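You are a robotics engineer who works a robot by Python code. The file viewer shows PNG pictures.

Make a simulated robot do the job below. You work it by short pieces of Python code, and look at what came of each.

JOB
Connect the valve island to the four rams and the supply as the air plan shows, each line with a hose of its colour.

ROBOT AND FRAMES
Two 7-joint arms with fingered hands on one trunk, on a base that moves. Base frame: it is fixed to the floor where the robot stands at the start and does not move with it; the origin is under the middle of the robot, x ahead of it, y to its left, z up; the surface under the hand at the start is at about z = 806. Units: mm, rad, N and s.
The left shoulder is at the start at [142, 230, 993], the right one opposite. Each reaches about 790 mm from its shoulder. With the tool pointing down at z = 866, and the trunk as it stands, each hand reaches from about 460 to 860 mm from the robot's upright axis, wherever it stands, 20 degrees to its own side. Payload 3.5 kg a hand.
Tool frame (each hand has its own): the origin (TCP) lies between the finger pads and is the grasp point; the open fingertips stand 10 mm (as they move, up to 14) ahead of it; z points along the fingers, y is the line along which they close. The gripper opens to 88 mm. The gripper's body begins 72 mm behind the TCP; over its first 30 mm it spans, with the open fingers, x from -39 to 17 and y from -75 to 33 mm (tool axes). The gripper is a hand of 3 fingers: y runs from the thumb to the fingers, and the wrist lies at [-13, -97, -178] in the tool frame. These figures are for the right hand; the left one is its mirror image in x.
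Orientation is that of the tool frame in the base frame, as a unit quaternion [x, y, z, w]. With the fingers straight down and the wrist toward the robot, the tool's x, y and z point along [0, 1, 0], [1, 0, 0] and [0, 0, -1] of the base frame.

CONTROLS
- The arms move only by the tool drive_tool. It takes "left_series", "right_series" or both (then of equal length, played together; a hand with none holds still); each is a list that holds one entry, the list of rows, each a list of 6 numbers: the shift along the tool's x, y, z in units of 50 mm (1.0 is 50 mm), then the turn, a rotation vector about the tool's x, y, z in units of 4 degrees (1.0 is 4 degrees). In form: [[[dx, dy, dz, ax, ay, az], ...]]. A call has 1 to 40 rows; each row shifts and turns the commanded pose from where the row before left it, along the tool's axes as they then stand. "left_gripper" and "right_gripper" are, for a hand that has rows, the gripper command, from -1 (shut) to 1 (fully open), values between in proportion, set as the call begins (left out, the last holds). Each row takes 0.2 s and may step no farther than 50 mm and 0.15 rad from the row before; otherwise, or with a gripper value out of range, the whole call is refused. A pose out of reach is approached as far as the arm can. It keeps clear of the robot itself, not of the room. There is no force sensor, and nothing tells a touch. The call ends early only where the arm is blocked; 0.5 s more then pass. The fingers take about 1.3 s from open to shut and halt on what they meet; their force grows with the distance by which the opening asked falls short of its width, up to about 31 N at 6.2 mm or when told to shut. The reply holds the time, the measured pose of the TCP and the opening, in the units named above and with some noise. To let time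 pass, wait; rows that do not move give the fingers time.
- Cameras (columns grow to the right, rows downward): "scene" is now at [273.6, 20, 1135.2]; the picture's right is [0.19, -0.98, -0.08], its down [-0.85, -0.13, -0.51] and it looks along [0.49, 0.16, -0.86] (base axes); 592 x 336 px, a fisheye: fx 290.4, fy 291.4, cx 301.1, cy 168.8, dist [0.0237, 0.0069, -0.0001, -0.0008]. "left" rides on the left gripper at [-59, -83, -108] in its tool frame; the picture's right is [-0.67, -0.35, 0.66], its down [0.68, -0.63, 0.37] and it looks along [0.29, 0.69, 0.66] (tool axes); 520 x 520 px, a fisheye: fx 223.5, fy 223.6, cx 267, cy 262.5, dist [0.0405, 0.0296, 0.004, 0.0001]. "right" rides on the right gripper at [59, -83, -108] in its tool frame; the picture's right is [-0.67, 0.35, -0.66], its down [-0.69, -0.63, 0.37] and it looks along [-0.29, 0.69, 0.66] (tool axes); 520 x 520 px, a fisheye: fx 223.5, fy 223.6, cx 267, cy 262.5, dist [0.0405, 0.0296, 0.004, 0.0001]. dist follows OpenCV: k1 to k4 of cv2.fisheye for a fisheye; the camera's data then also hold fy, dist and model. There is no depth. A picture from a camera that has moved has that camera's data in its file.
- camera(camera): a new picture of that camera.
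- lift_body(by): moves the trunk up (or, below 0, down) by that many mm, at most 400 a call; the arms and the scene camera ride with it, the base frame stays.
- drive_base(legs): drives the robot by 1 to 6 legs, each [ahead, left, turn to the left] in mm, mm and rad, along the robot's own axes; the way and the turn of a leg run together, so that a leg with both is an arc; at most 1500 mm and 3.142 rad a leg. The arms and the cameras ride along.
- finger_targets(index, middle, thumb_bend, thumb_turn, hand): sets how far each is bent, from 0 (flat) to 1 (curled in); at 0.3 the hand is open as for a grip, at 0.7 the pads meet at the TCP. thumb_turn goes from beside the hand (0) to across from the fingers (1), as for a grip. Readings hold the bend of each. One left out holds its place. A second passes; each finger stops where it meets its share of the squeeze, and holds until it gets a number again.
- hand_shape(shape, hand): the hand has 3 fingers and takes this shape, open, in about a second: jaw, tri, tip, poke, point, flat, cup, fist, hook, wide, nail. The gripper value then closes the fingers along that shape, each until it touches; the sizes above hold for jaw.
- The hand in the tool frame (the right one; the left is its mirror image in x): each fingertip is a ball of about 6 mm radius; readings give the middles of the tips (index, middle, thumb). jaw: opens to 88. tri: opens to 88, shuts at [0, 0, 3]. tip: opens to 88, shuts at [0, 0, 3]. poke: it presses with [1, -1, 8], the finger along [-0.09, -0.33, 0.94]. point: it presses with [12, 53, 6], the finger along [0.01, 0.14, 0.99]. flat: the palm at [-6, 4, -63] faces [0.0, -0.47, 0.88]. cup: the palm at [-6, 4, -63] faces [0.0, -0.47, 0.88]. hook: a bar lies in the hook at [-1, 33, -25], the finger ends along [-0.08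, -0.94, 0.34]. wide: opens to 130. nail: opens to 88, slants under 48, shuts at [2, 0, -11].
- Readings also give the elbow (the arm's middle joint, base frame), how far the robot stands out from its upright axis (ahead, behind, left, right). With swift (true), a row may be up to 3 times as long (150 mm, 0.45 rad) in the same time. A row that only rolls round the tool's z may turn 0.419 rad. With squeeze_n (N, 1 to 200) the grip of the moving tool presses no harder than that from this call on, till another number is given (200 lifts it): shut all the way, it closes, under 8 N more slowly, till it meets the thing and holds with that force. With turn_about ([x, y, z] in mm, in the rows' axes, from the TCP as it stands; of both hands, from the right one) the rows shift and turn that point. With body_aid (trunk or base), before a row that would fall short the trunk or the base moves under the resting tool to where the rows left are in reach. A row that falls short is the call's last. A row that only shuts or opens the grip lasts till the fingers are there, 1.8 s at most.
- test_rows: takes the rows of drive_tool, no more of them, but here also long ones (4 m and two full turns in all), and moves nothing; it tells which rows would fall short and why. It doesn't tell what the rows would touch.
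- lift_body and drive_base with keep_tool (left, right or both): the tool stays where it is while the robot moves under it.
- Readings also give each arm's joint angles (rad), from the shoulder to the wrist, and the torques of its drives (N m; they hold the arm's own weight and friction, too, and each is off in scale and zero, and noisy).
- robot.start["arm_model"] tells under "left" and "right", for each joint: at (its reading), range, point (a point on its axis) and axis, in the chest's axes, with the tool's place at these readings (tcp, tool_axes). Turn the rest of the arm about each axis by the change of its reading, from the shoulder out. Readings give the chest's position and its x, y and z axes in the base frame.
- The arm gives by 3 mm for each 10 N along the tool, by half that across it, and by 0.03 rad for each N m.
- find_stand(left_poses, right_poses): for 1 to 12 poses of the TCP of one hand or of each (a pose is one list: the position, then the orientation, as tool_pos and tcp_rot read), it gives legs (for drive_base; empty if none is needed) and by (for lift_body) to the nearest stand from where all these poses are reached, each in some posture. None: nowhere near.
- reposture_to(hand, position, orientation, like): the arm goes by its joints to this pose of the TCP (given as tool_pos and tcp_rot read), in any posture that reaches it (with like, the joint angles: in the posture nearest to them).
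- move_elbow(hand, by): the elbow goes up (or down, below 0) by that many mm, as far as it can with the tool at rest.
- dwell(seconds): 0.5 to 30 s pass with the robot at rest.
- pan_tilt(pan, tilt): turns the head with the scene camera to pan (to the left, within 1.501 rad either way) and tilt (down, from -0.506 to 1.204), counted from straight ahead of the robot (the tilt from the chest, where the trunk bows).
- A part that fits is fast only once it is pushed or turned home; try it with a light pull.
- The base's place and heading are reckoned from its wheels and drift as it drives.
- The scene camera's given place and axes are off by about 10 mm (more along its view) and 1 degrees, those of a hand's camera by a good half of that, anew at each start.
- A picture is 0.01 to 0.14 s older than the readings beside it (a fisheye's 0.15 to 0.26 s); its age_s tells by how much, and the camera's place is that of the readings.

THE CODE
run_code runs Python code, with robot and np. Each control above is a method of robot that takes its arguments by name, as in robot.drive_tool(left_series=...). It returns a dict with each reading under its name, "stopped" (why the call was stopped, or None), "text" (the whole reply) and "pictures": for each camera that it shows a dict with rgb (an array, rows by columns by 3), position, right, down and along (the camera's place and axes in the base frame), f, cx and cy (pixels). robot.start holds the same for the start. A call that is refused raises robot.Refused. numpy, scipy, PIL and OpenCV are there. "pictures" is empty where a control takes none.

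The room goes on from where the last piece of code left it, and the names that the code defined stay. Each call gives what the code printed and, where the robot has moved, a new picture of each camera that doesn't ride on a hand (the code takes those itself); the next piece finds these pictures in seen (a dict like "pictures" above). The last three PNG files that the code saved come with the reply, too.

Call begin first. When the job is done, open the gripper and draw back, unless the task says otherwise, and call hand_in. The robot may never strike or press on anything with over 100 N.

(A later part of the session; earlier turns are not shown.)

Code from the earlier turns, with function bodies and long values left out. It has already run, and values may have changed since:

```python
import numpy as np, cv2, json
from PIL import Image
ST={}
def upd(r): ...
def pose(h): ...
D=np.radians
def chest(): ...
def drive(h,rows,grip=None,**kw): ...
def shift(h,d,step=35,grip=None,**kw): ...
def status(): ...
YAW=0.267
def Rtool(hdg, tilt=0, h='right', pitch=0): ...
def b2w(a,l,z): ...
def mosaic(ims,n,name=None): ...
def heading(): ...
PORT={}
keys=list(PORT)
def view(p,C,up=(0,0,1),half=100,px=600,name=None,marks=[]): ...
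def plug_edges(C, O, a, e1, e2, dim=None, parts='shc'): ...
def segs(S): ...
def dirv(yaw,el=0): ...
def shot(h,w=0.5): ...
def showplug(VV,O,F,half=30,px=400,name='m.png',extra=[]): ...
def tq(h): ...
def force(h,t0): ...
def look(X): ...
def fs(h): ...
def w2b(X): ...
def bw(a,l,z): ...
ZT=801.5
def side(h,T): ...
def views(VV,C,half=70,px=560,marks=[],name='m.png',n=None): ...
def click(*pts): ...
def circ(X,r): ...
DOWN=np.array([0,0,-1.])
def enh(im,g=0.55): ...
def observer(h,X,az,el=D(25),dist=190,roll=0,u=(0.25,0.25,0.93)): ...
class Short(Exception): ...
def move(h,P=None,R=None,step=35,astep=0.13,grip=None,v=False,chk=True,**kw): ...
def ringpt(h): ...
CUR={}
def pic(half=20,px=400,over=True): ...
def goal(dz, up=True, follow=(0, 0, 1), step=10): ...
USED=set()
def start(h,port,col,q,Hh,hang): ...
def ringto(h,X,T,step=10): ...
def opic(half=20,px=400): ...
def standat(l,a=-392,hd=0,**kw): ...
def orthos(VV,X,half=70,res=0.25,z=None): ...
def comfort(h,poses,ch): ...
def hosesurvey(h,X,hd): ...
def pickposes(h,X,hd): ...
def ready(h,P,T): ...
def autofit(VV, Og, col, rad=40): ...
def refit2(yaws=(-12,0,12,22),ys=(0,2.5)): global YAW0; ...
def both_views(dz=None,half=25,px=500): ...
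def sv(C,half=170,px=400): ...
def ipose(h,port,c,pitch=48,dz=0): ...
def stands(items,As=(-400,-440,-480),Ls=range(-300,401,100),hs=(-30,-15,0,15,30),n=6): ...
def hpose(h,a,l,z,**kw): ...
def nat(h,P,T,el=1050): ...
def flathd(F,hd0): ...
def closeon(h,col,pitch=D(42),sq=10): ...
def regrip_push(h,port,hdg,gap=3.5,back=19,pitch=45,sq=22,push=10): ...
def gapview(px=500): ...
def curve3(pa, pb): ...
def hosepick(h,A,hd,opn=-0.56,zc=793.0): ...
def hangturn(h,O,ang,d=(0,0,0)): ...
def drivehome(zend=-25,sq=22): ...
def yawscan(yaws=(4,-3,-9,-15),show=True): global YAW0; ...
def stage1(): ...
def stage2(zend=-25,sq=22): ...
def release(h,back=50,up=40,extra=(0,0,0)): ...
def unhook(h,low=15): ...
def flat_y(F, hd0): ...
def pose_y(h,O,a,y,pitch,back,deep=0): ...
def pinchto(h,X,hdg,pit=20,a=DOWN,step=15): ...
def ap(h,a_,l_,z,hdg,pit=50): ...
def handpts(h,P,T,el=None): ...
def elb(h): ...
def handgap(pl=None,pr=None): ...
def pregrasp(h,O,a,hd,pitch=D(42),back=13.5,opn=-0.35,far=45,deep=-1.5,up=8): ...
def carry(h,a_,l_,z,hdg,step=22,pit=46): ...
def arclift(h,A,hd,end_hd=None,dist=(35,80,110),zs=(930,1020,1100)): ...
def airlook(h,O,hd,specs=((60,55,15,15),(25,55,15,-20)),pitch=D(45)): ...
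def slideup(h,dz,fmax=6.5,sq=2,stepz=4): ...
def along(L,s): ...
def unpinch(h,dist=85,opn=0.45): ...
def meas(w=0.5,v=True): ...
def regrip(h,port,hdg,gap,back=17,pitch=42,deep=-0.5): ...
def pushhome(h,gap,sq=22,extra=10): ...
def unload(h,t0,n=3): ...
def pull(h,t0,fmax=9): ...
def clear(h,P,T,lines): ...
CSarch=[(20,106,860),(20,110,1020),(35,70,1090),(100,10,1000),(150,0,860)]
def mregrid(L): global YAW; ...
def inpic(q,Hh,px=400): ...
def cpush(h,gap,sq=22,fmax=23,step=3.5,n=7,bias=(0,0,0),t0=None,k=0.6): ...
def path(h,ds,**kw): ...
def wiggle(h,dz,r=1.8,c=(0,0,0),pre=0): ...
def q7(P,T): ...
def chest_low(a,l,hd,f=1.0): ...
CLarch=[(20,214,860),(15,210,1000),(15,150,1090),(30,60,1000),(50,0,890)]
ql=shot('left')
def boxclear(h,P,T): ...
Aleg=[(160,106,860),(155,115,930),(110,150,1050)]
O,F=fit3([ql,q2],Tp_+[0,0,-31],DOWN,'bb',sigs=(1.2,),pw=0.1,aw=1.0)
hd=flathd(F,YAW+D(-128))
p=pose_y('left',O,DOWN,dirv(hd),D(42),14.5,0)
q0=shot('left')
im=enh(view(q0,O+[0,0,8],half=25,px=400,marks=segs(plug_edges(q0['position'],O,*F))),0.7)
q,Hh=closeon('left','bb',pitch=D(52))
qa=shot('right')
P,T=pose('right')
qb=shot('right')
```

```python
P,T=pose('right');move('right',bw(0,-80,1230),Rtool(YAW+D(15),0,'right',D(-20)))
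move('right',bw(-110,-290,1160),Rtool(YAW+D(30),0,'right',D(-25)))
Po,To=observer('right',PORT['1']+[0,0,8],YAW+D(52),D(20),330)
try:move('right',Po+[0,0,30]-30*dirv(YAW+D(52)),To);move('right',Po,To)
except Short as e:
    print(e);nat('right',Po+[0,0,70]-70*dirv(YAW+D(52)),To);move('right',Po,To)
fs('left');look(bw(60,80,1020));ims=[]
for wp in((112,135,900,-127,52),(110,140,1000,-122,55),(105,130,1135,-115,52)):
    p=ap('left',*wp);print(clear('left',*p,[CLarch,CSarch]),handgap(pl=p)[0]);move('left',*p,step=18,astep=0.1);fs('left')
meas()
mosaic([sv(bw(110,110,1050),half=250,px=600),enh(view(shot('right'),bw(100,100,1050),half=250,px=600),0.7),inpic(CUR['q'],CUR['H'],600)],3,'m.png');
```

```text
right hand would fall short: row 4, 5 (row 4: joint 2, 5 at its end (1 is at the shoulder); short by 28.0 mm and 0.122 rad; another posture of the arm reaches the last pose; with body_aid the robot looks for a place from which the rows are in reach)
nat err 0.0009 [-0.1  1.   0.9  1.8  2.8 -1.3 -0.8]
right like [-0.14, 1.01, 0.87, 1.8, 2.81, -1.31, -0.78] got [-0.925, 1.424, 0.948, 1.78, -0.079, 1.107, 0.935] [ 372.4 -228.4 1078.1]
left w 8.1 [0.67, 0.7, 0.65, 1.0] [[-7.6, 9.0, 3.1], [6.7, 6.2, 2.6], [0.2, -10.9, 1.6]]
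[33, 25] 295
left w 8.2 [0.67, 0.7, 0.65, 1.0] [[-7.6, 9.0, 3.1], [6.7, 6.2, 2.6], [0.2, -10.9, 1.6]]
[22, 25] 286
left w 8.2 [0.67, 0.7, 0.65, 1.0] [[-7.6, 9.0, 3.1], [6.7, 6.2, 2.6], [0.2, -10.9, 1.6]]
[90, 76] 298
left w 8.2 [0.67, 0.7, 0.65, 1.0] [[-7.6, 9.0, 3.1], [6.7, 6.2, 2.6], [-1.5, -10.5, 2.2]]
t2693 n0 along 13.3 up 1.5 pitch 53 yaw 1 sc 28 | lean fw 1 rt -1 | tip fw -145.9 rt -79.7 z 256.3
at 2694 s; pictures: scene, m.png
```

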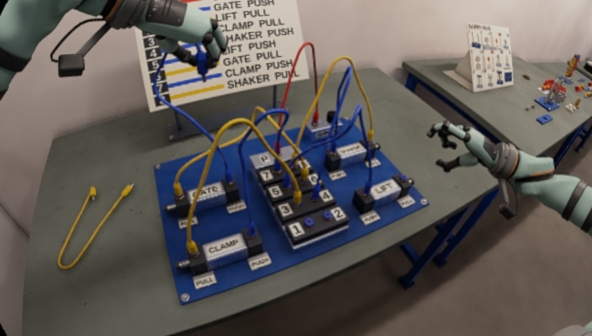

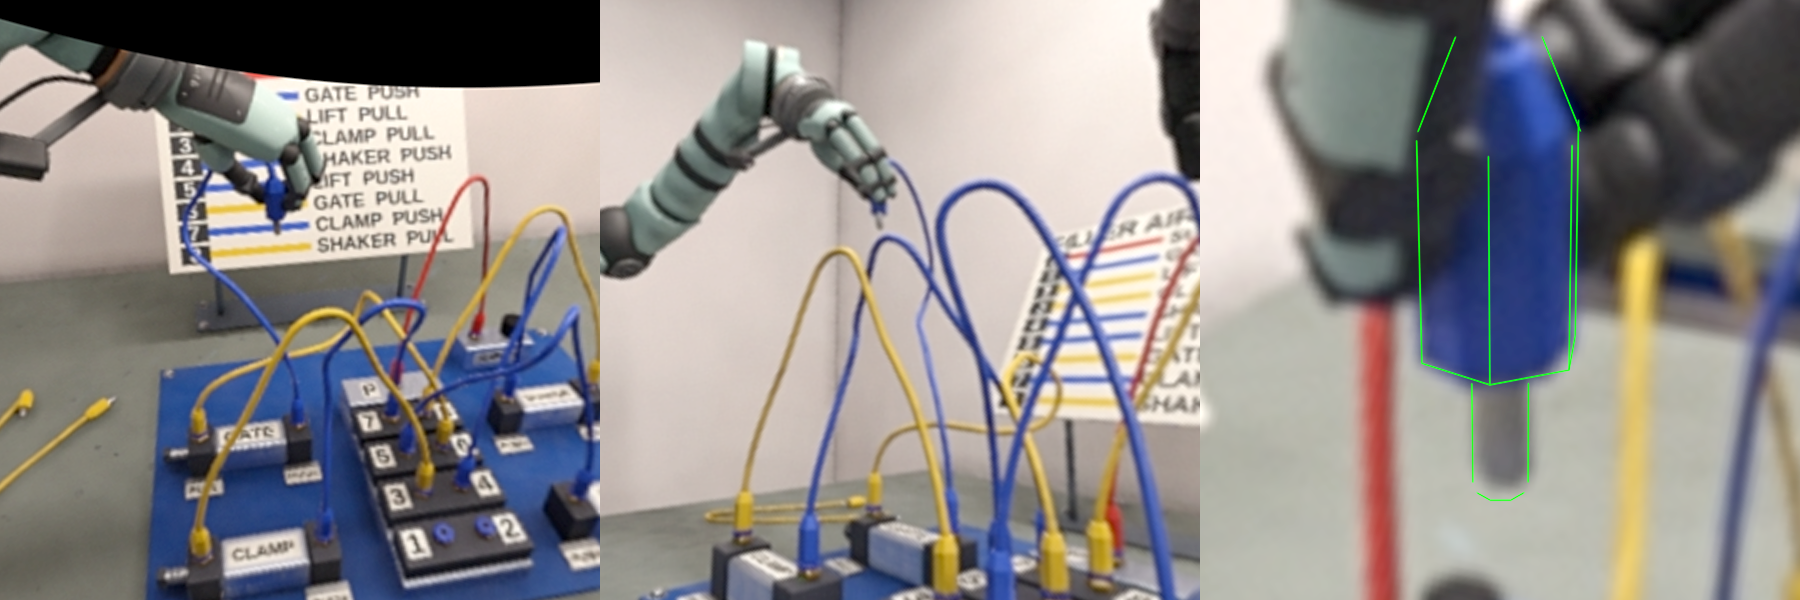

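```python
look(bw(30,60,960));ims=[]
for wp in((20,95,1135,-103,50),(-50,70,1110,-92,50),(-60,65,1020,-88,50),(-55,50,950,-86,50)):
    p=ap('left',*wp);print(clear('left',*p,[CLarch,CSarch]),handgap(pl=p)[0]);move('left',*p,step=16,astep=0.1);fs('left')
meas()
mosaic([sv(bw(40,70,980),half=220,px=600),enh(view(shot('right'),bw(50,60,980),half=220,px=600),0.7),inpic(CUR['q'],CUR['H'],600)],3,'m.png');
```

```text
[59, 44] 239
left w 7.6 [0.67, 0.69, 0.66, 1.0] [[-5.4, 9.8, 2.7], [7.1, 6.9, 3.0], [-0.4, -11.3, 2.0]]
[84, 77] 197
left w 7.5 [0.67, 0.69, 0.66, 1.0] [[-5.4, 9.8, 2.7], [6.4, 6.7, 4.3], [-0.4, -11.3, 2.0]]
[76, 76] 176
left w 7.8 [0.67, 0.7, 0.66, 1.0] [[-5.4, 9.8, 2.7], [7.2, 6.4, 2.8], [-0.4, -11.3, 2.0]]
[74, 76] 163
left w 7.8 [0.67, 0.7, 0.66, 1.0] [[-5.4, 9.8, 2.7], [7.2, 6.4, 2.8], [-0.4, -11.3, 2.0]]
t2702 n1 along 12.6 up 1.8 pitch 59 yaw -0 sc 25 | lean fw 6 rt -6 | tip fw -76.3 rt -4.8 z 71.5
at 2703 s; pictures: scene, m.png
```

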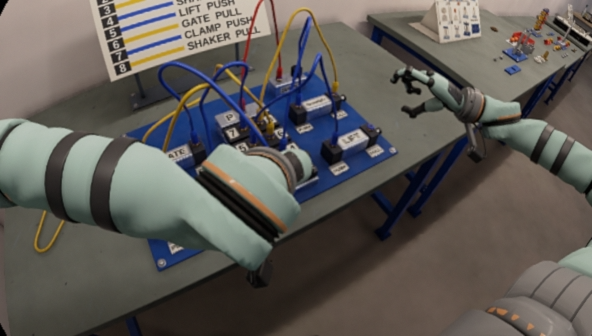

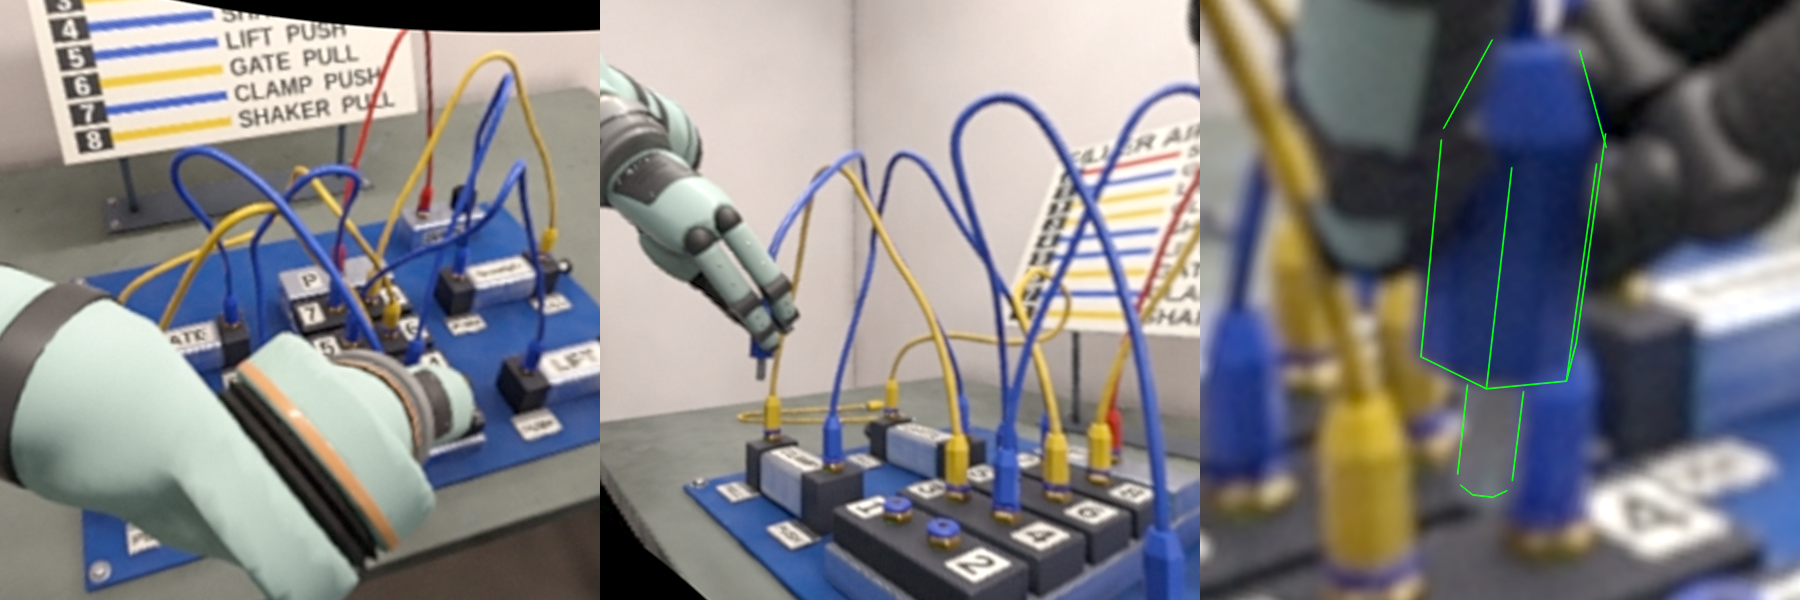

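```python
tl=tq('left')
for wp in((-35,10,925,-84,54),(-6,2,894,-82,56)):
    p=ap('left',*wp);move('left',*p,step=10,astep=0.08);fs('left')
CUR['obs']=True;meas();refit2(yaws=(-10,-3,5));meas()
mosaic(both_views(dz=16,half=30,px=600)+[enh(view(CUR['r'],bw(50,60,980),half=220,px=600),0.7)],3,'m.png');
```

```text
left w 9.1 [0.67, 0.7, 0.65, 1.0] [[-8.0, 10.2, 2.9], [7.3, 5.6, 2.6], [-2.8, -9.7, 2.1]]
left w 8.0 [0.66, 0.7, 0.66, 1.0] [[-8.0, 10.2, 2.9], [8.0, 7.1, 3.2], [0.7, -10.0, 2.2]]
t2707 n2 along 13.4 up 1.7 pitch 56 yaw -7 sc 45 | lean fw -5 rt -5 | tip fw -13.7 rt 1.6 z 16.3
along 13.6 up 1.6 y 0.4 pitch 55 yaw -9 sc 46.0
along 13.6 up 1.6 y 0.3 pitch 56 yaw -8 sc 45.9
along 13.5 up 1.7 y -0.0 pitch 56 yaw -8 sc 45.7
along 13.4 up 1.8 y -0.1 pitch 56 yaw -7 sc 45.6
t2707 n2 along 13.5 up 1.7 pitch 56 yaw -8 sc 47 | lean fw -6 rt -6 | tip fw -14.1 rt 1.3 z 16.5
at 2707 s; pictures: scene, m.png
```

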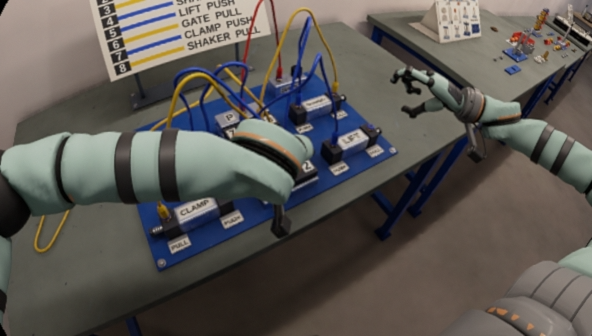

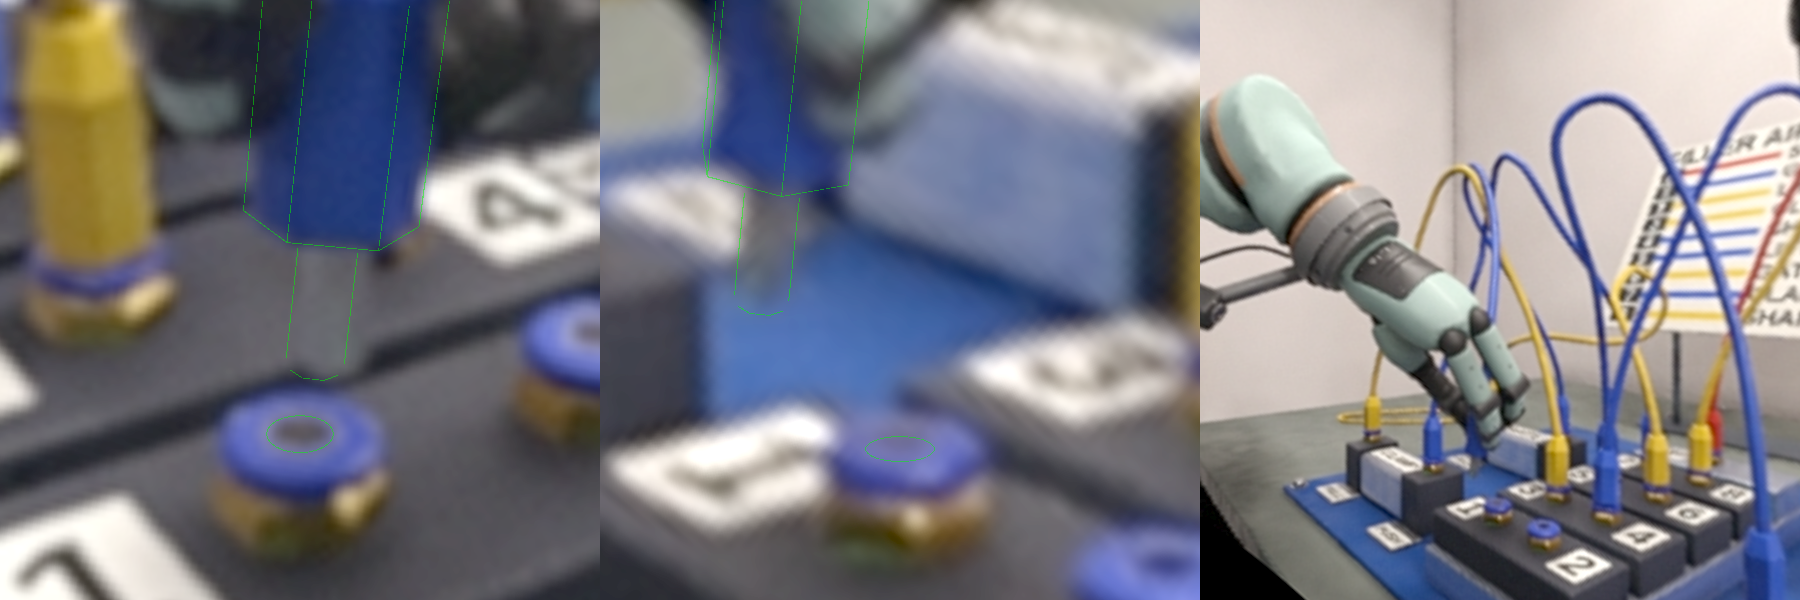

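```python
CUR['leanfix']=False
goal(9,step=6);meas();goal(4.5,step=6,up=False);meas();fs('left')
mosaic(both_views(dz=10,half=22),2,'m.png');
```

```text
t2709 n2 along 13.4 up 2.9 pitch 58 yaw -6 sc 43 | lean fw 3 rt 0 | tip fw 0.5 rt 0.1 z 8.6
t2710 n2 along 12.7 up 2.8 pitch 59 yaw -7 sc 42 | lean fw 3 rt -1 | tip fw 0.9 rt -0.7 z 5.7
left w 7.7 [0.66, 0.7, 0.66, 1.0] [[-6.0, 9.8, 4.8], [8.1, 5.3, 3.1], [-0.1, -10.1, 2.1]]
at 2710 s; pictures: scene, m.png
```

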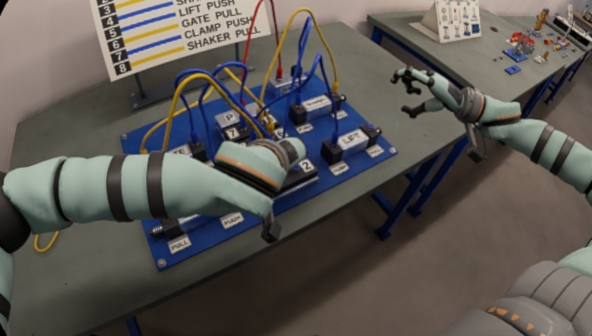

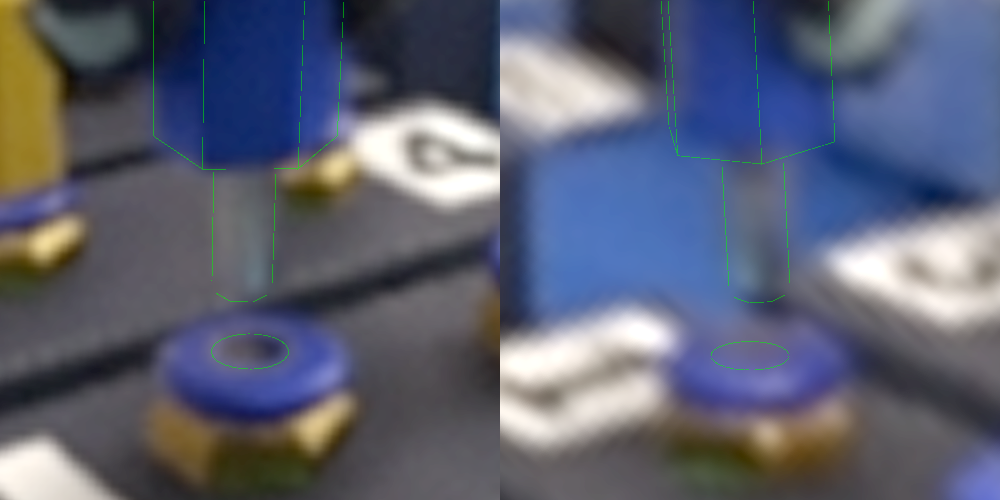

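```python
c=CUR;c['t0']=tq('left');t0=c['t0'];z0=pose('left')[0][2];c['z0']=z0-5.7;c['far']=False
path('left',[0.7*c['rt']+[0,0,-2],0.7*c['rt']+[0,0,-4],0.7*c['rt']+[0,0,-4]]+[0.7*c['rt']+[0,0,-z] for z in(5.5,7,9,11)])
meas();print('hz',pose('left')[0][2]-c['z0'],force('left',t0))
mosaic([pic(),pic(14,over=False),opic(14)],3,'m.png');fs('left')
```

```text
t2712 n-1 along 13.3 up 2.3 pitch 58 yaw -8 sc 43 | lean fw 2 rt -2 | tip fw 0.7 rt -2.2 z -4.4
hz -4.699999999999932 [-0.1 -1.  -3.4]
left w 7.7 [0.67, 0.7, 0.66, 1.0] [[-6.1, 8.8, 3.3], [8.1, 5.3, 3.1], [0.9, -11.5, 1.7]]
at 2712 s; pictures: scene, m.png
```

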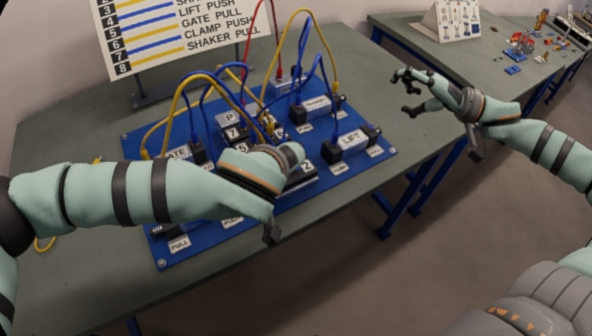

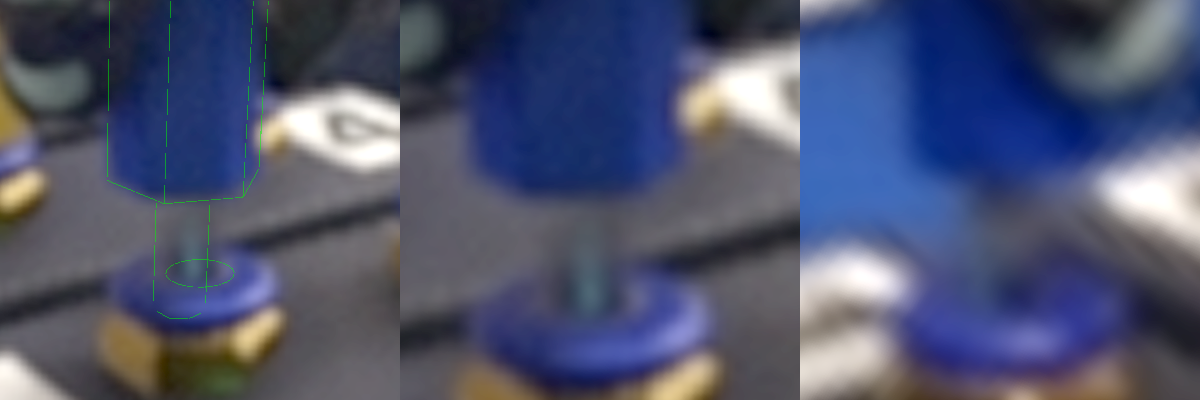

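```python
X=PORT['1'];P0,T0=pose('left');s_=side('left',T0)
shift('left',[0,0,-4],step=2);print(pose('left')[0]-P0,force('left',t0))
drive('left',[[0]*6],-1,squeeze_n=13)
wiggle('left',5,r=1.0,pre=3,c=-0.5*s_);print(pose('left')[0]-P0,force('left',t0));fs('left')
mosaic(gapview(),2,'m.png');
```

```text
[-1.1 -1.2 -3.4] [ 0.9 -2.5 -5.8]
[-1.1 -0.4 -7.7] [ -2.2  -0.  -13.6]
left w 7.2 [0.67, 0.7, 0.66, 1.0] [[-8.1, 8.7, 3.6], [6.5, 5.9, 3.2], [1.6, -10.3, 1.8]]
at 2717 s; pictures: scene, m.png
```

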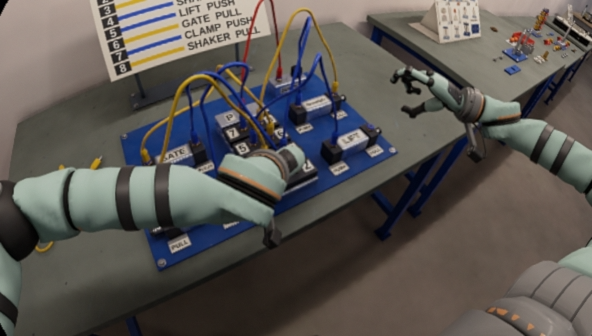

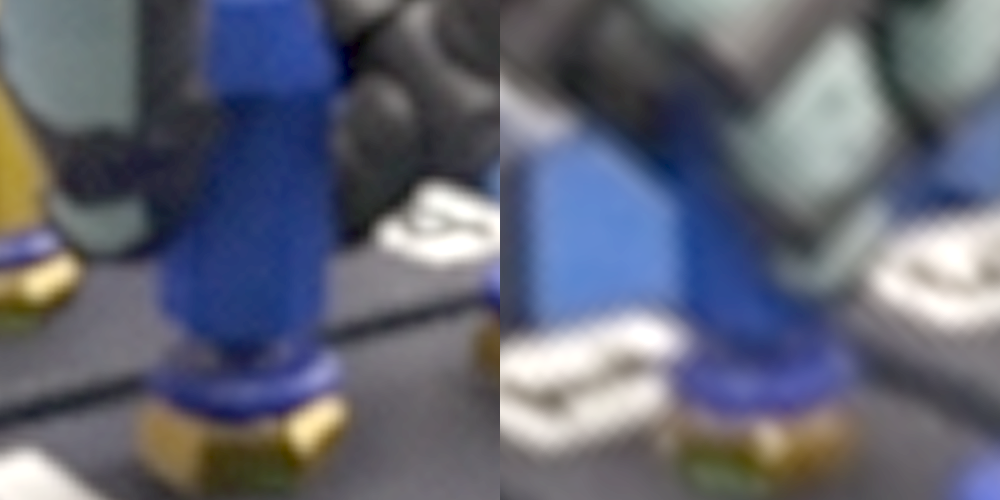

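```python
wiggle('left',3,r=1.5,pre=1,c=-1.5*s_);print(pose('left')[0]-P0,force('left',t0));fs('left')
mosaic(gapview(),2,'m.png');
```

```text
[  0.3  -0.3 -12. ] [ -1.4   2.4 -11.7]
left w 7.3 [0.66, 0.7, 0.66, 1.0] [[-7.3, 10.7, 3.0], [6.5, 5.9, 3.2], [-1.1, -9.2, 2.0]]
at 2721 s; pictures: scene, m.png
```

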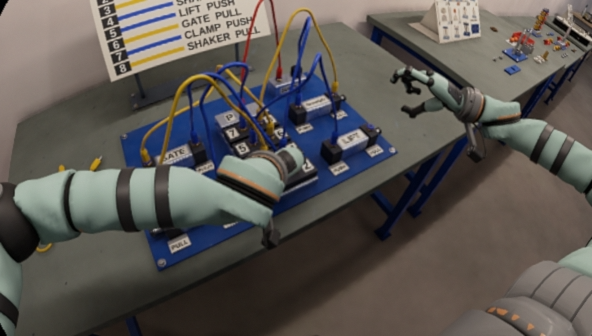

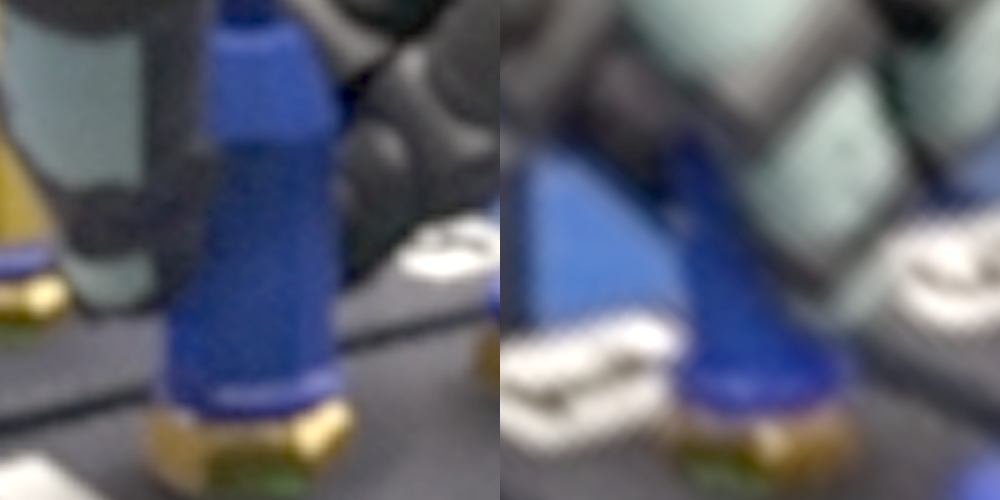

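```python
shift('left',[0,0,-2.5],step=2);print(pose('left')[0]-P0,force('left',t0))
unload('left',t0);q5=pull('left',t0);fs('left')
drive('left',[[0]*6],-0.38,squeeze_n=10)
P,T=pose('left');move('left',P+22*side('left',T)+[0,0,6],T,step=8);q6=shot('left');r=shot('right')
mosaic([enh(view(k,X+[0,0,12],half=26,px=500),0.65) for k in (q5,q6,r)],3,'m.png');
```

```text
[ -0.7   0.3 -12.3] [ -1.8   2.5 -16.4]
unloaded [-0.9  1.9 -2. ]
 pull dz -0.6 Fz 3.5; pull dz 0.6 Fz 6.2; pull dz 1.2 Fz 8.6; pull dz 4.6 Fz 10.3;left w 4.2 [0.66, 0.72, 0.67, 1.0] [[-6.5, 9.8, 2.7], [8.3, 1.3, 1.0], [-2.0, -11.1, 3.6]]
at 2729 s; pictures: scene, m.png
```

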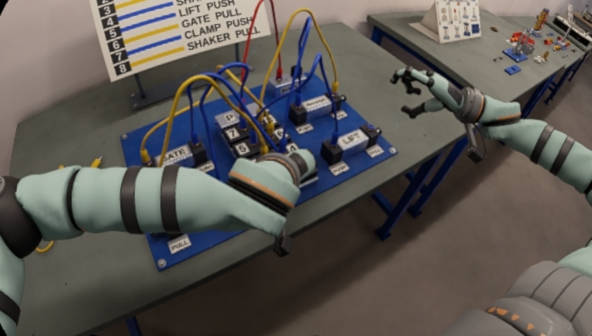

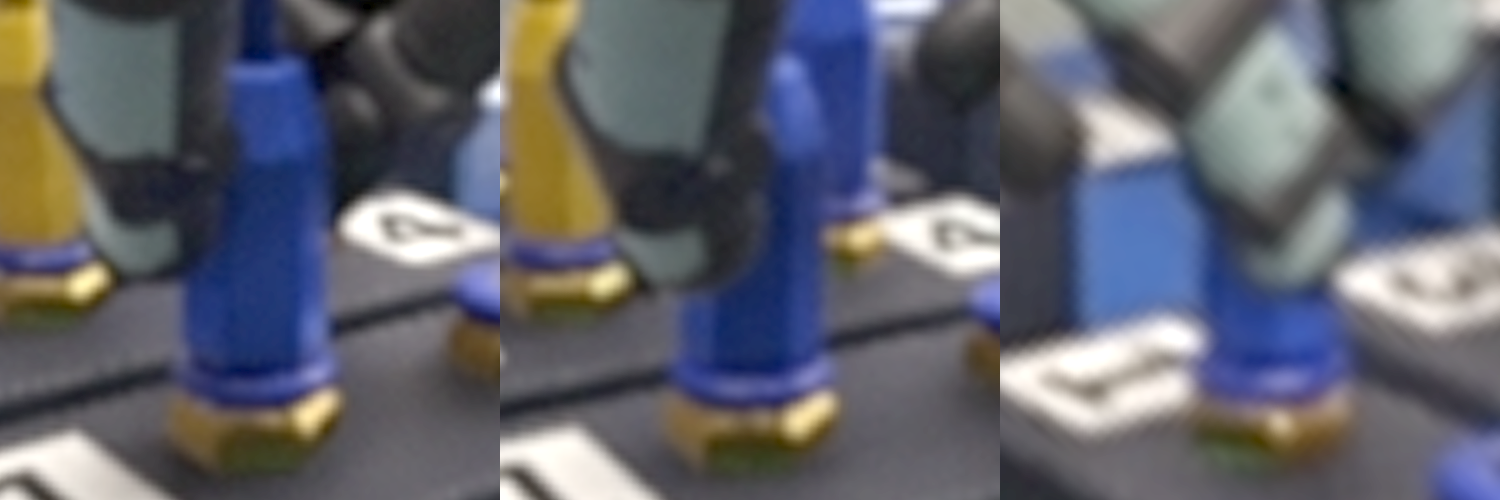

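```python
USED.add('1')
P,T=pose('left');move('left',P+70*side('left',T)+[0,0,25],T,step=15)
move('left',*ap('left',-95,200,960,-75,55));move('left',bw(0,480,980),Rtool(YAW+D(-35),0,'left',D(-15)))
move('left',bw(150,520,900),Rtool(YAW+D(-30),0,'left',D(-10)));ql=shot('left')
X=bw(160,500,ZT);print(X);orthos([ql],X,half=110,res=0.3)
look(bw(120,150,880))
```

```text
Traceback (most recent call last):
  File "code426", line 3, in <module>
    move('left',*ap('left',-95,200,960,-75,55));move('left',bw(0,480,980),Rtool(YAW+D(-35),0,'left',D(-15)))
    ~~~~^^^^^^^^^^^^^^^^^^^^^^^^^^^^^^^^^^^^^^^
  File "code83", line 16, in move
    if chk:check(**{h+'_series':[rows]})
           ~~~~~^^^^^^^^^^^^^^^^^^^^^^^^
  File "code83", line 8, in check
    if not m or max(m)>2.5 or max(r_)>0.03:raise Short(t.split('\n')[0][:400])
                                           ^^^^^^^^^^^^^^^^^^^^^^^^^^^^^^^^^^^
Short: left hand would fall short: row 7 (row 7: joint 4 at its end (1 is at the shoulder); short by 26.0 mm and 0.017 rad; the last pose is in reach with the trunk moved by 50.0 mm; with body_aid the robot looks for a place from which the rows are in reach)
at 2730 s; pictures: scene
```

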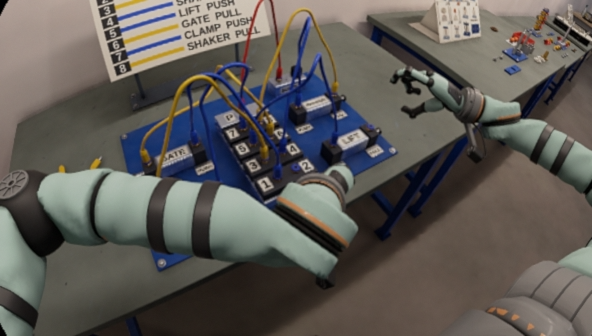

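```python
standat(230,a=-570,hd=-5)
move('left',*ap('left',-120,200,960,-70,55));move('left',bw(-40,450,980),Rtool(YAW+D(-35),0,'left',D(-15)))
move('left',bw(150,520,900),Rtool(YAW+D(-20),0,'left',D(-12)));ql=shot('left')
X=bw(160,500,ZT);print(X);orthos([ql],X,half=110,res=0.3)
look(bw(120,150,880))
```

```text
base [-228.5, 100.8, 0.204] want [-227.63, 101.31, 0.2]
left at [215.5 199.9 973. ] err [ 4.5  0.4 -1.3] ang 0.5
[395.5 567.7 801.5]
at 2740 s; pictures: scene, m.png
```

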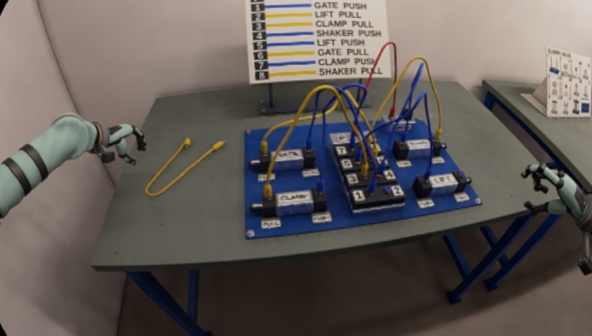

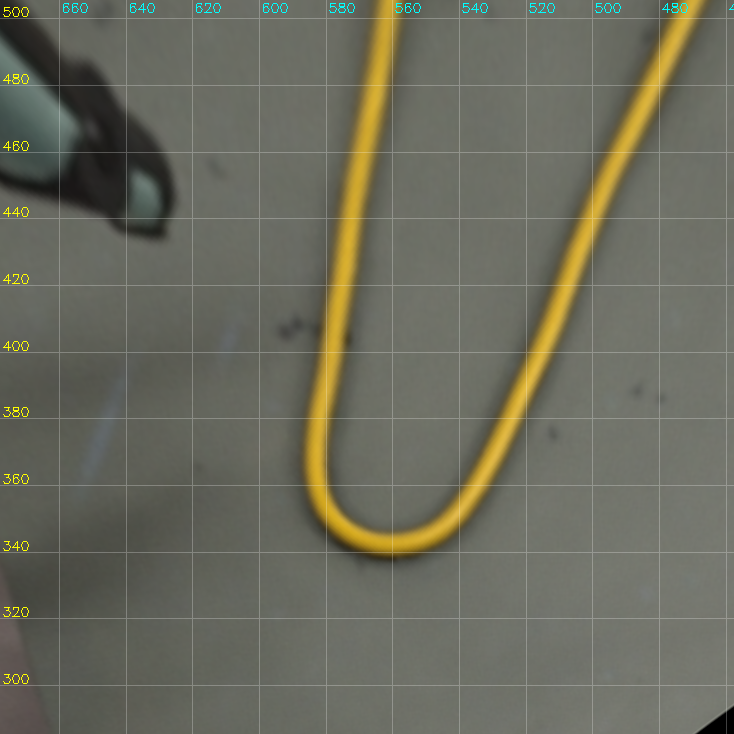

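```python
A=np.array([342,560,ZT+3]);print(w2b(A))
for hdw in(0,12):
    C=stands([('right',pickposes('right',A,D(hdw))[:1]+[(A+[20,0,70],Rtool(D(hdw),0,'right',D(-10)))])],As=(-410,-450,-490),Ls=(380,450),hs=(-15,0,15,30),n=5)
status()
```

```text
[106.5 507.9   0. ]
(np.float64(0.03524378512583408), -450, 450, 0, [0.04])
(np.float64(0.11912442947164971), -490, 380, 15, [0.07])
(np.float64(0.1540343674625944), -490, 450, 15, [0.11])
(np.float64(0.21583463224230337), -490, 450, 0, [0.22])
(np.float64(0.2519810311699495), -410, 450, 0, [0.25])
(np.float64(0.0007250703110433696), -450, 450, 0, [0.0])
(np.float64(0.005527517979323402), -410, 450, 0, [0.01])
(0.045, -490, 380, 15, [0])
(0.045, -490, 450, 15, [0])
(np.float64(0.06676664048327123), -490, 450, 0, [0.07])
clock 2740.4; robot x, y, heading [-228.4, 100.8, 0.204]; chest position [-198.1, 109.0, 1108.8]; trunk travel left (down, up) [-186.0, 268.0]; stands out [739.0, 250.0, 524.0, 608.0]; 
left [380.0, 585.2, 900.1] [0.725, 0.681, 0.068, 0.075] w 27.4 q [1.234, 1.194, -1.042, 1.262, 1.627, -0.731, 0.295] el [-39.7, 613.9, 1085.4]
right [273.3, -194.9, 1011.2] [0.219, 0.853, 0.431, 0.198] w 51.5 q [-0.607, 1.475, 0.508, 1.883, 0.056, 0.883, 0.761] el [-106.8, -424.2, 1102.3]
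at 2740 s; pictures: none, as the robot has not moved
```

```python
move('left',b2w(520,330,1080),Rtool(heading()+D(5),0,'left',D(-15)));move('left',b2w(430,330,1100),Rtool(heading()+D(10),0,'left',D(-15)))
move('right',pose('right')[0]-40*dirv(YAW)+[0,0,60],pose('right')[1])
nat('right',b2w(440,-200,1150),Rtool(heading()+D(10),0,'right',D(-20)),el=1120)
standat(380,a=-490,hd=15);look(bw(150,450,850))
hd=D(6);ready('right',np.array([A[0],A[1],1000.]),Rtool(hd+D(10),0,'right',D(-12)))
VV=hosesurvey('right',A,hd);orthos(VV,A+[25,0,0],half=70,res=0.22);print(handgap(),w2b(ST['right_elbow']),ST['right_elbow'][2],ST['stands out'])
```

```text
nat err 0.0000 [ 1.3  1.3 -0.2  2.4  1.9 -2.1  1.7]
right like [1.28, 1.29, -0.22, 2.38, 1.93, -2.08, 1.74] got [1.333, 1.431, -0.332, 2.409, 1.88, -1.883, 1.696] [ 242.6   -5.3 1150.2]
base [-187.6, 274.4, 0.543] want [-193.57, 267.86, 0.55]
(343, np.int64(4), np.int64(2)) [-64.9 145.8   0. ] 1005.9 [686.0, 261.0, 593.0, 401.0]
at 2758 s; pictures: scene, m.png
```

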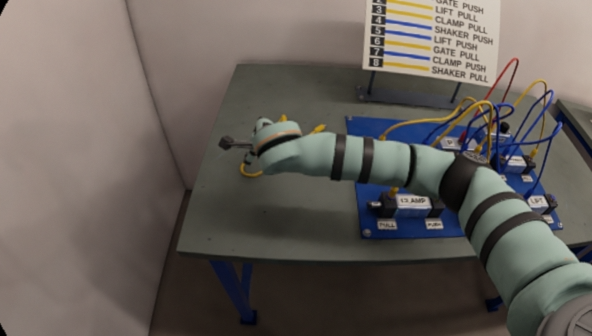

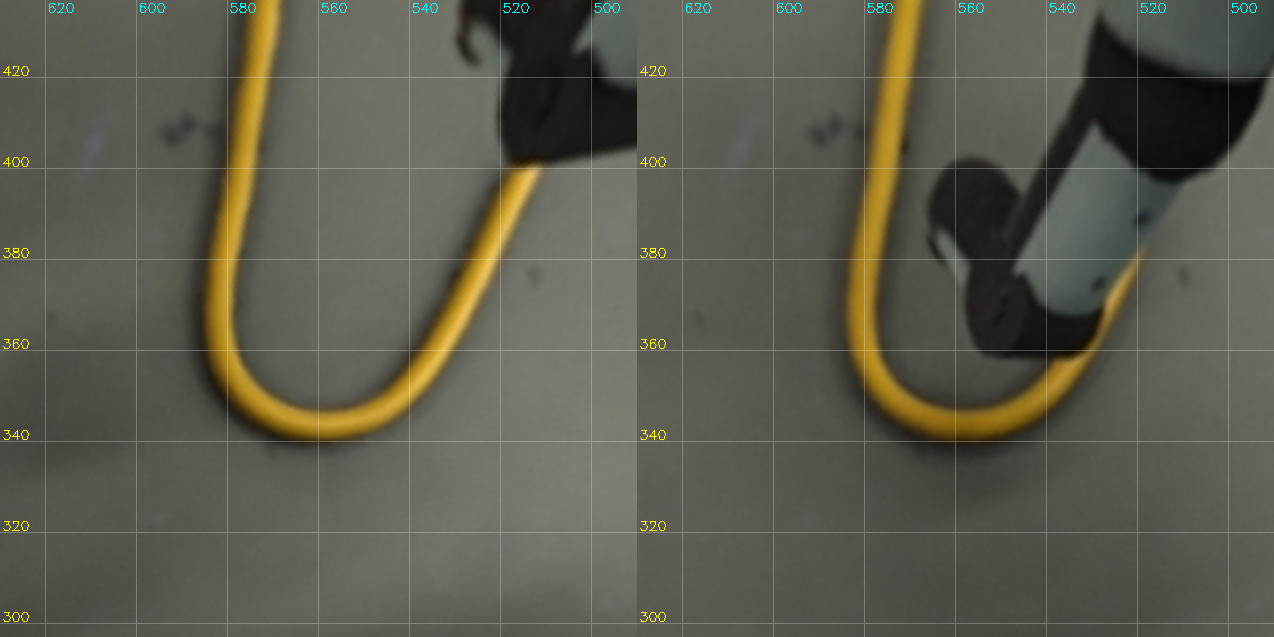

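```python
A=np.array([343.2,559,ZT+3]);hd=D(2)
move('right',np.array([A[0],A[1],870]),Rtool(hd,0))
upd(robot.move_elbow(hand='right',by=90));print(w2b(ST['right_elbow']),ST['right_elbow'][2])
ims=hosepick('right',A,hd,opn=-0.54,zc=792.5);mosaic(ims,3,'m.png');print(w2b(ST['right_elbow']),ST['right_elbow'][2])
```

```text
[-50.6 247.7   0. ] 1129.1
down [  0.2   0.7 795. ] F [ 0.1  0.6 -4.7]
right w 2.9 [0.75, 0.95, 0.5, 1.0] [[3.1, 4.6, -10.3], [-7.5, -3.7, -42.4], [1.7, -9.0, -12.4]]
right w 1.8 [0.75, 1.0, 0.5, 1.0] [[3.1, 4.6, -10.3], [-6.4, -1.5, -49.2], [1.5, -9.1, -10.5]]
[-49.4 252.4   0. ] 1103.7
at 2768 s; pictures: scene, m.png
```

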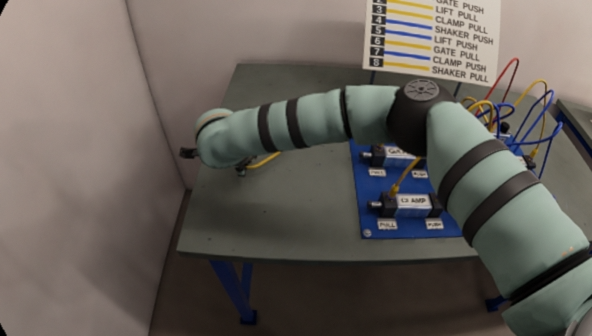

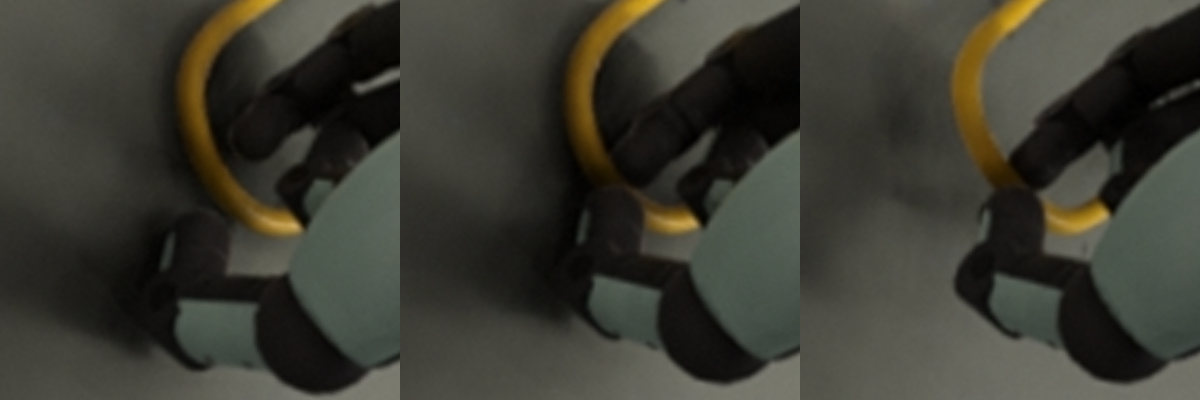

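```python
drive('right',[[0]*6],-1,squeeze_n=16);fs('right')
dv=dirv(D(-12));look(bw(150,450,900))
for d,z,f in((20,890,0.25),(60,970,0.55),(100,1040,0.85),(115,1075,1),(100,1125,1)):
    T=Rtool(hd+D(22*f),0,'right',D(-22*f));ringto('right',np.array([A[0],A[1],z])+d*dv,T,step=12);print(np.round(w2b(ST['right_elbow'])[:2]),ST['right_elbow'][2],end=';')
fs('right')
move('right',*hpose('right',80,430,1135,hd=10,tilt=0,pitch=-20),step=12)
standat(420,a=-600,hd=0,keep_tool='right');print(ST['stopped'])
move('right',*hpose('right',-50,330,1140,hd=15,tilt=0,pitch=-20),step=12);fs('right');look(bw(-20,300,950))
Image.fromarray(sv(bw(-50,330,980),half=220,px=600)).save('m.png')
```

```text
right w 1.2 [0.75, 1.0, 0.5, 1.0] [[3.1, 4.6, -10.3], [-6.4, -1.5, -49.2], [1.5, -9.1, -10.5]]
[-46. 228.] 1132.8;[-46. 195.] 1169.5;[-47. 167.] 1197.4;[-56. 154.] 1204.7;[-61. 156.] 1226.3;right w 0.0 [0.75, 1.0, 0.5, 1.0] [[3.3, 5.9, -10.0], [-6.4, -1.5, -49.2], [1.8, -9.5, -11.5]]
base [-318.5, 271.6, 0.29] want [-310.4, 274.94, 0.29]
None
right w 0.0 [0.75, 1.0, 0.5, 1.0] [[3.3, 5.9, -10.0], [-6.4, -1.5, -49.2], [1.8, -9.5, -11.5]]
at 2789 s; pictures: scene, m.png
```

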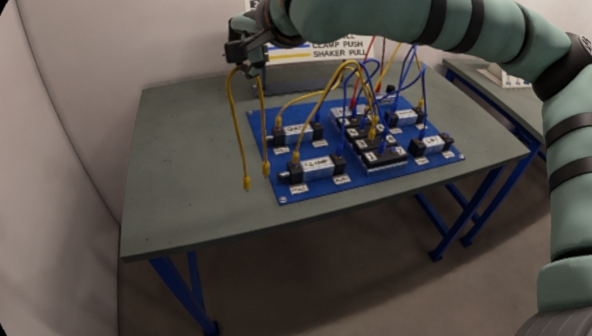

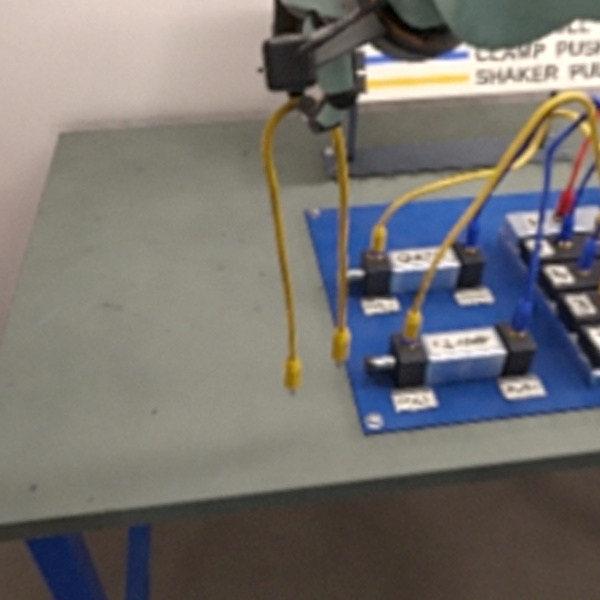

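```python
LP=[ap('left',-50,-250,885,-90,42),ipose('left','LL',152,pitch=58)]
RP=[hpose('right',-45,-270,1140,hd=45,tilt=0,pitch=-20),hpose('right',35,-270,1110,hd=45,tilt=0,pitch=-20),hpose('right',-10,-275,1105,hd=-5,tilt=0,pitch=-20)]
C=stands([('left',LP+[ipose('left','2',185,pitch=58)]),('right',RP)],As=(-520,-580,-640),Ls=(-330,-260,-190,-120),hs=(-15,0,15),n=6)
print(handgap(pl=LP[1],pr=RP[1]),handgap(pl=LP[0],pr=RP[0]),handgap(pl=ap('left',-25,-300,875,-90,42),pr=RP[2]))
```

```text
(np.float64(0.03887779258561583), -640, -260, 0, [0.0, 0.04])
(np.float64(0.11818967101280389), -640, -190, 0, [0.11, 0.01])
(np.float64(0.1345592542483531), -580, -120, 0, [0.01, 0.12])
(np.float64(0.1841251602562866), -580, -190, 0, [0.05, 0.13])
(np.float64(0.2126074568863895), -640, -330, 0, [0.02, 0.19])
(np.float64(0.3698547257104372), -580, -120, -15, [0.32, 0.01])
(99, np.int64(1), np.int64(6)) (101, np.int64(8), np.int64(9)) (83, np.int64(1), np.int64(7))
at 2789 s; pictures: none, as the robot has not moved
```

```python
standat(-215,a=-615,hd=0);print(ST['stopped']);fs('right');print(w2b(ringpt('right')))
move('right',*hpose('right',-45,-275,1140,hd=45,tilt=0,pitch=-20),step=10,astep=0.08)
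look(bw(0,-180,900))
nat('left',*ap('left',-140,-120,980,-80,50),el=1080);move('left',*ap('left',-115,-170,925,-85,45))
upd(robot.dwell(seconds=2));ql=shot('left');qr=shot('right');s=shot('scene')
views([s,ql,qr],bw(0,-190,870),half=190,px=660,marks=[circ(PORT[k],5) for k in keys])
```

```text
base [-142.3, -343.8, 0.289] want [-144.28, -338.13, 0.29]
None
right w 0.0 [0.75, 1.0, 0.5, 1.0] [[3.3, 5.9, -10.0], [-6.4, -1.5, -49.2], [1.8, -9.5, -11.5]]
[ -59.8 -311.2    0. ]
nat err 0.0000 [ 1.2  1.1 -0.8  2.4  1.3 -1.4  0.3]
left like [1.18, 1.09, -0.75, 2.37, 1.33, -1.39, 0.28] got [1.206, 1.119, -0.768, 2.389, 1.332, -1.374, 0.309] [ 282.4 -111.9  994.6]
at 2803 s; pictures: scene, m.png
```

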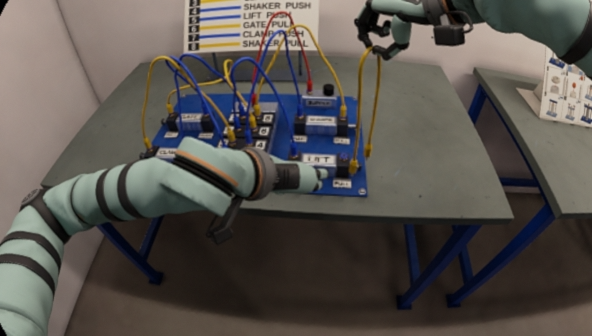

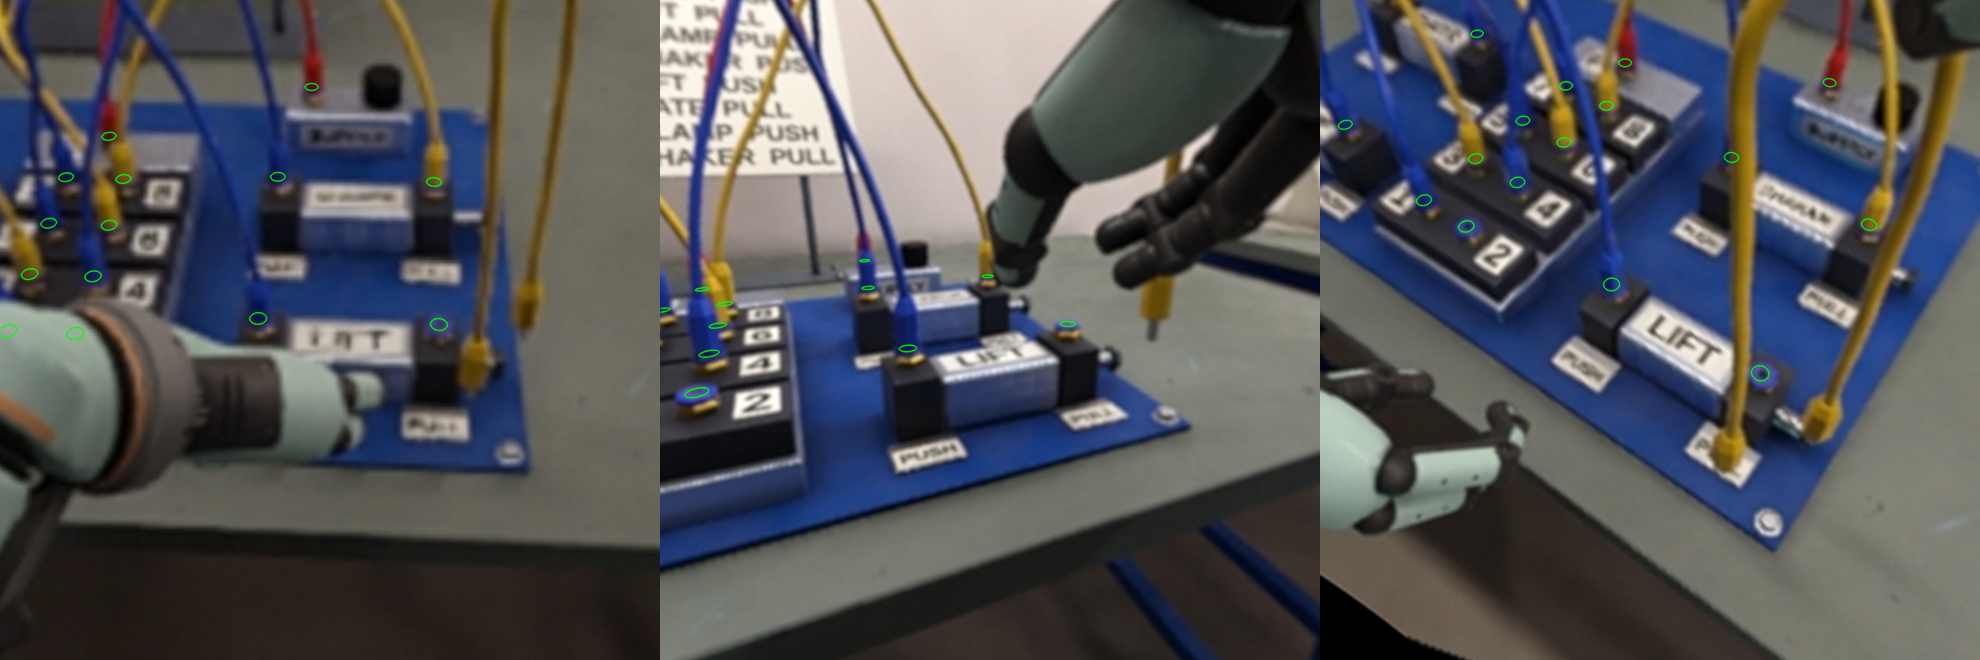

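```python
A1=click((473,388),(1155,318),(1725,465));A2=click((527,325),(1817,436));print(w2b(A1),A1[2],w2b(A2),A2[2])
mregrid([('2',697,393),('LL',1068,324),('2',1467,226),('LL',1763,375)])
VV=airlook('left',A1,YAW+D(-88),specs=((65,35,8,15),(60,40,8,-18)))
O,F=autofit(VV,A1,'y',rad=16);print(w2b(O));showplug(VV,O,F);hd=flathd(F,YAW+D(-90))
```

```text
click [ 415.3 -229.1  879.7] [1.  1.9 1. ]
click [ 457.5 -248.5  890.7] [0.4 0.5]
[ -47.5 -269.6    0. ] 879.6654425557949 [ -12.6 -300.1    0. ] 890.7300552667964
mregrid [-0.1 -0.8  0.1] res 0.89 YAW 0.289
coarse [ 415.3 -229.1  883.7] 2.51
fit3 [ 414.5 -228.3  883.5] a [0.04, -0.02, -1.0] score 28.5
[ -47.8 -267.7    0. ]
flat heading -117
at 2807 s; pictures: scene, m.png
```

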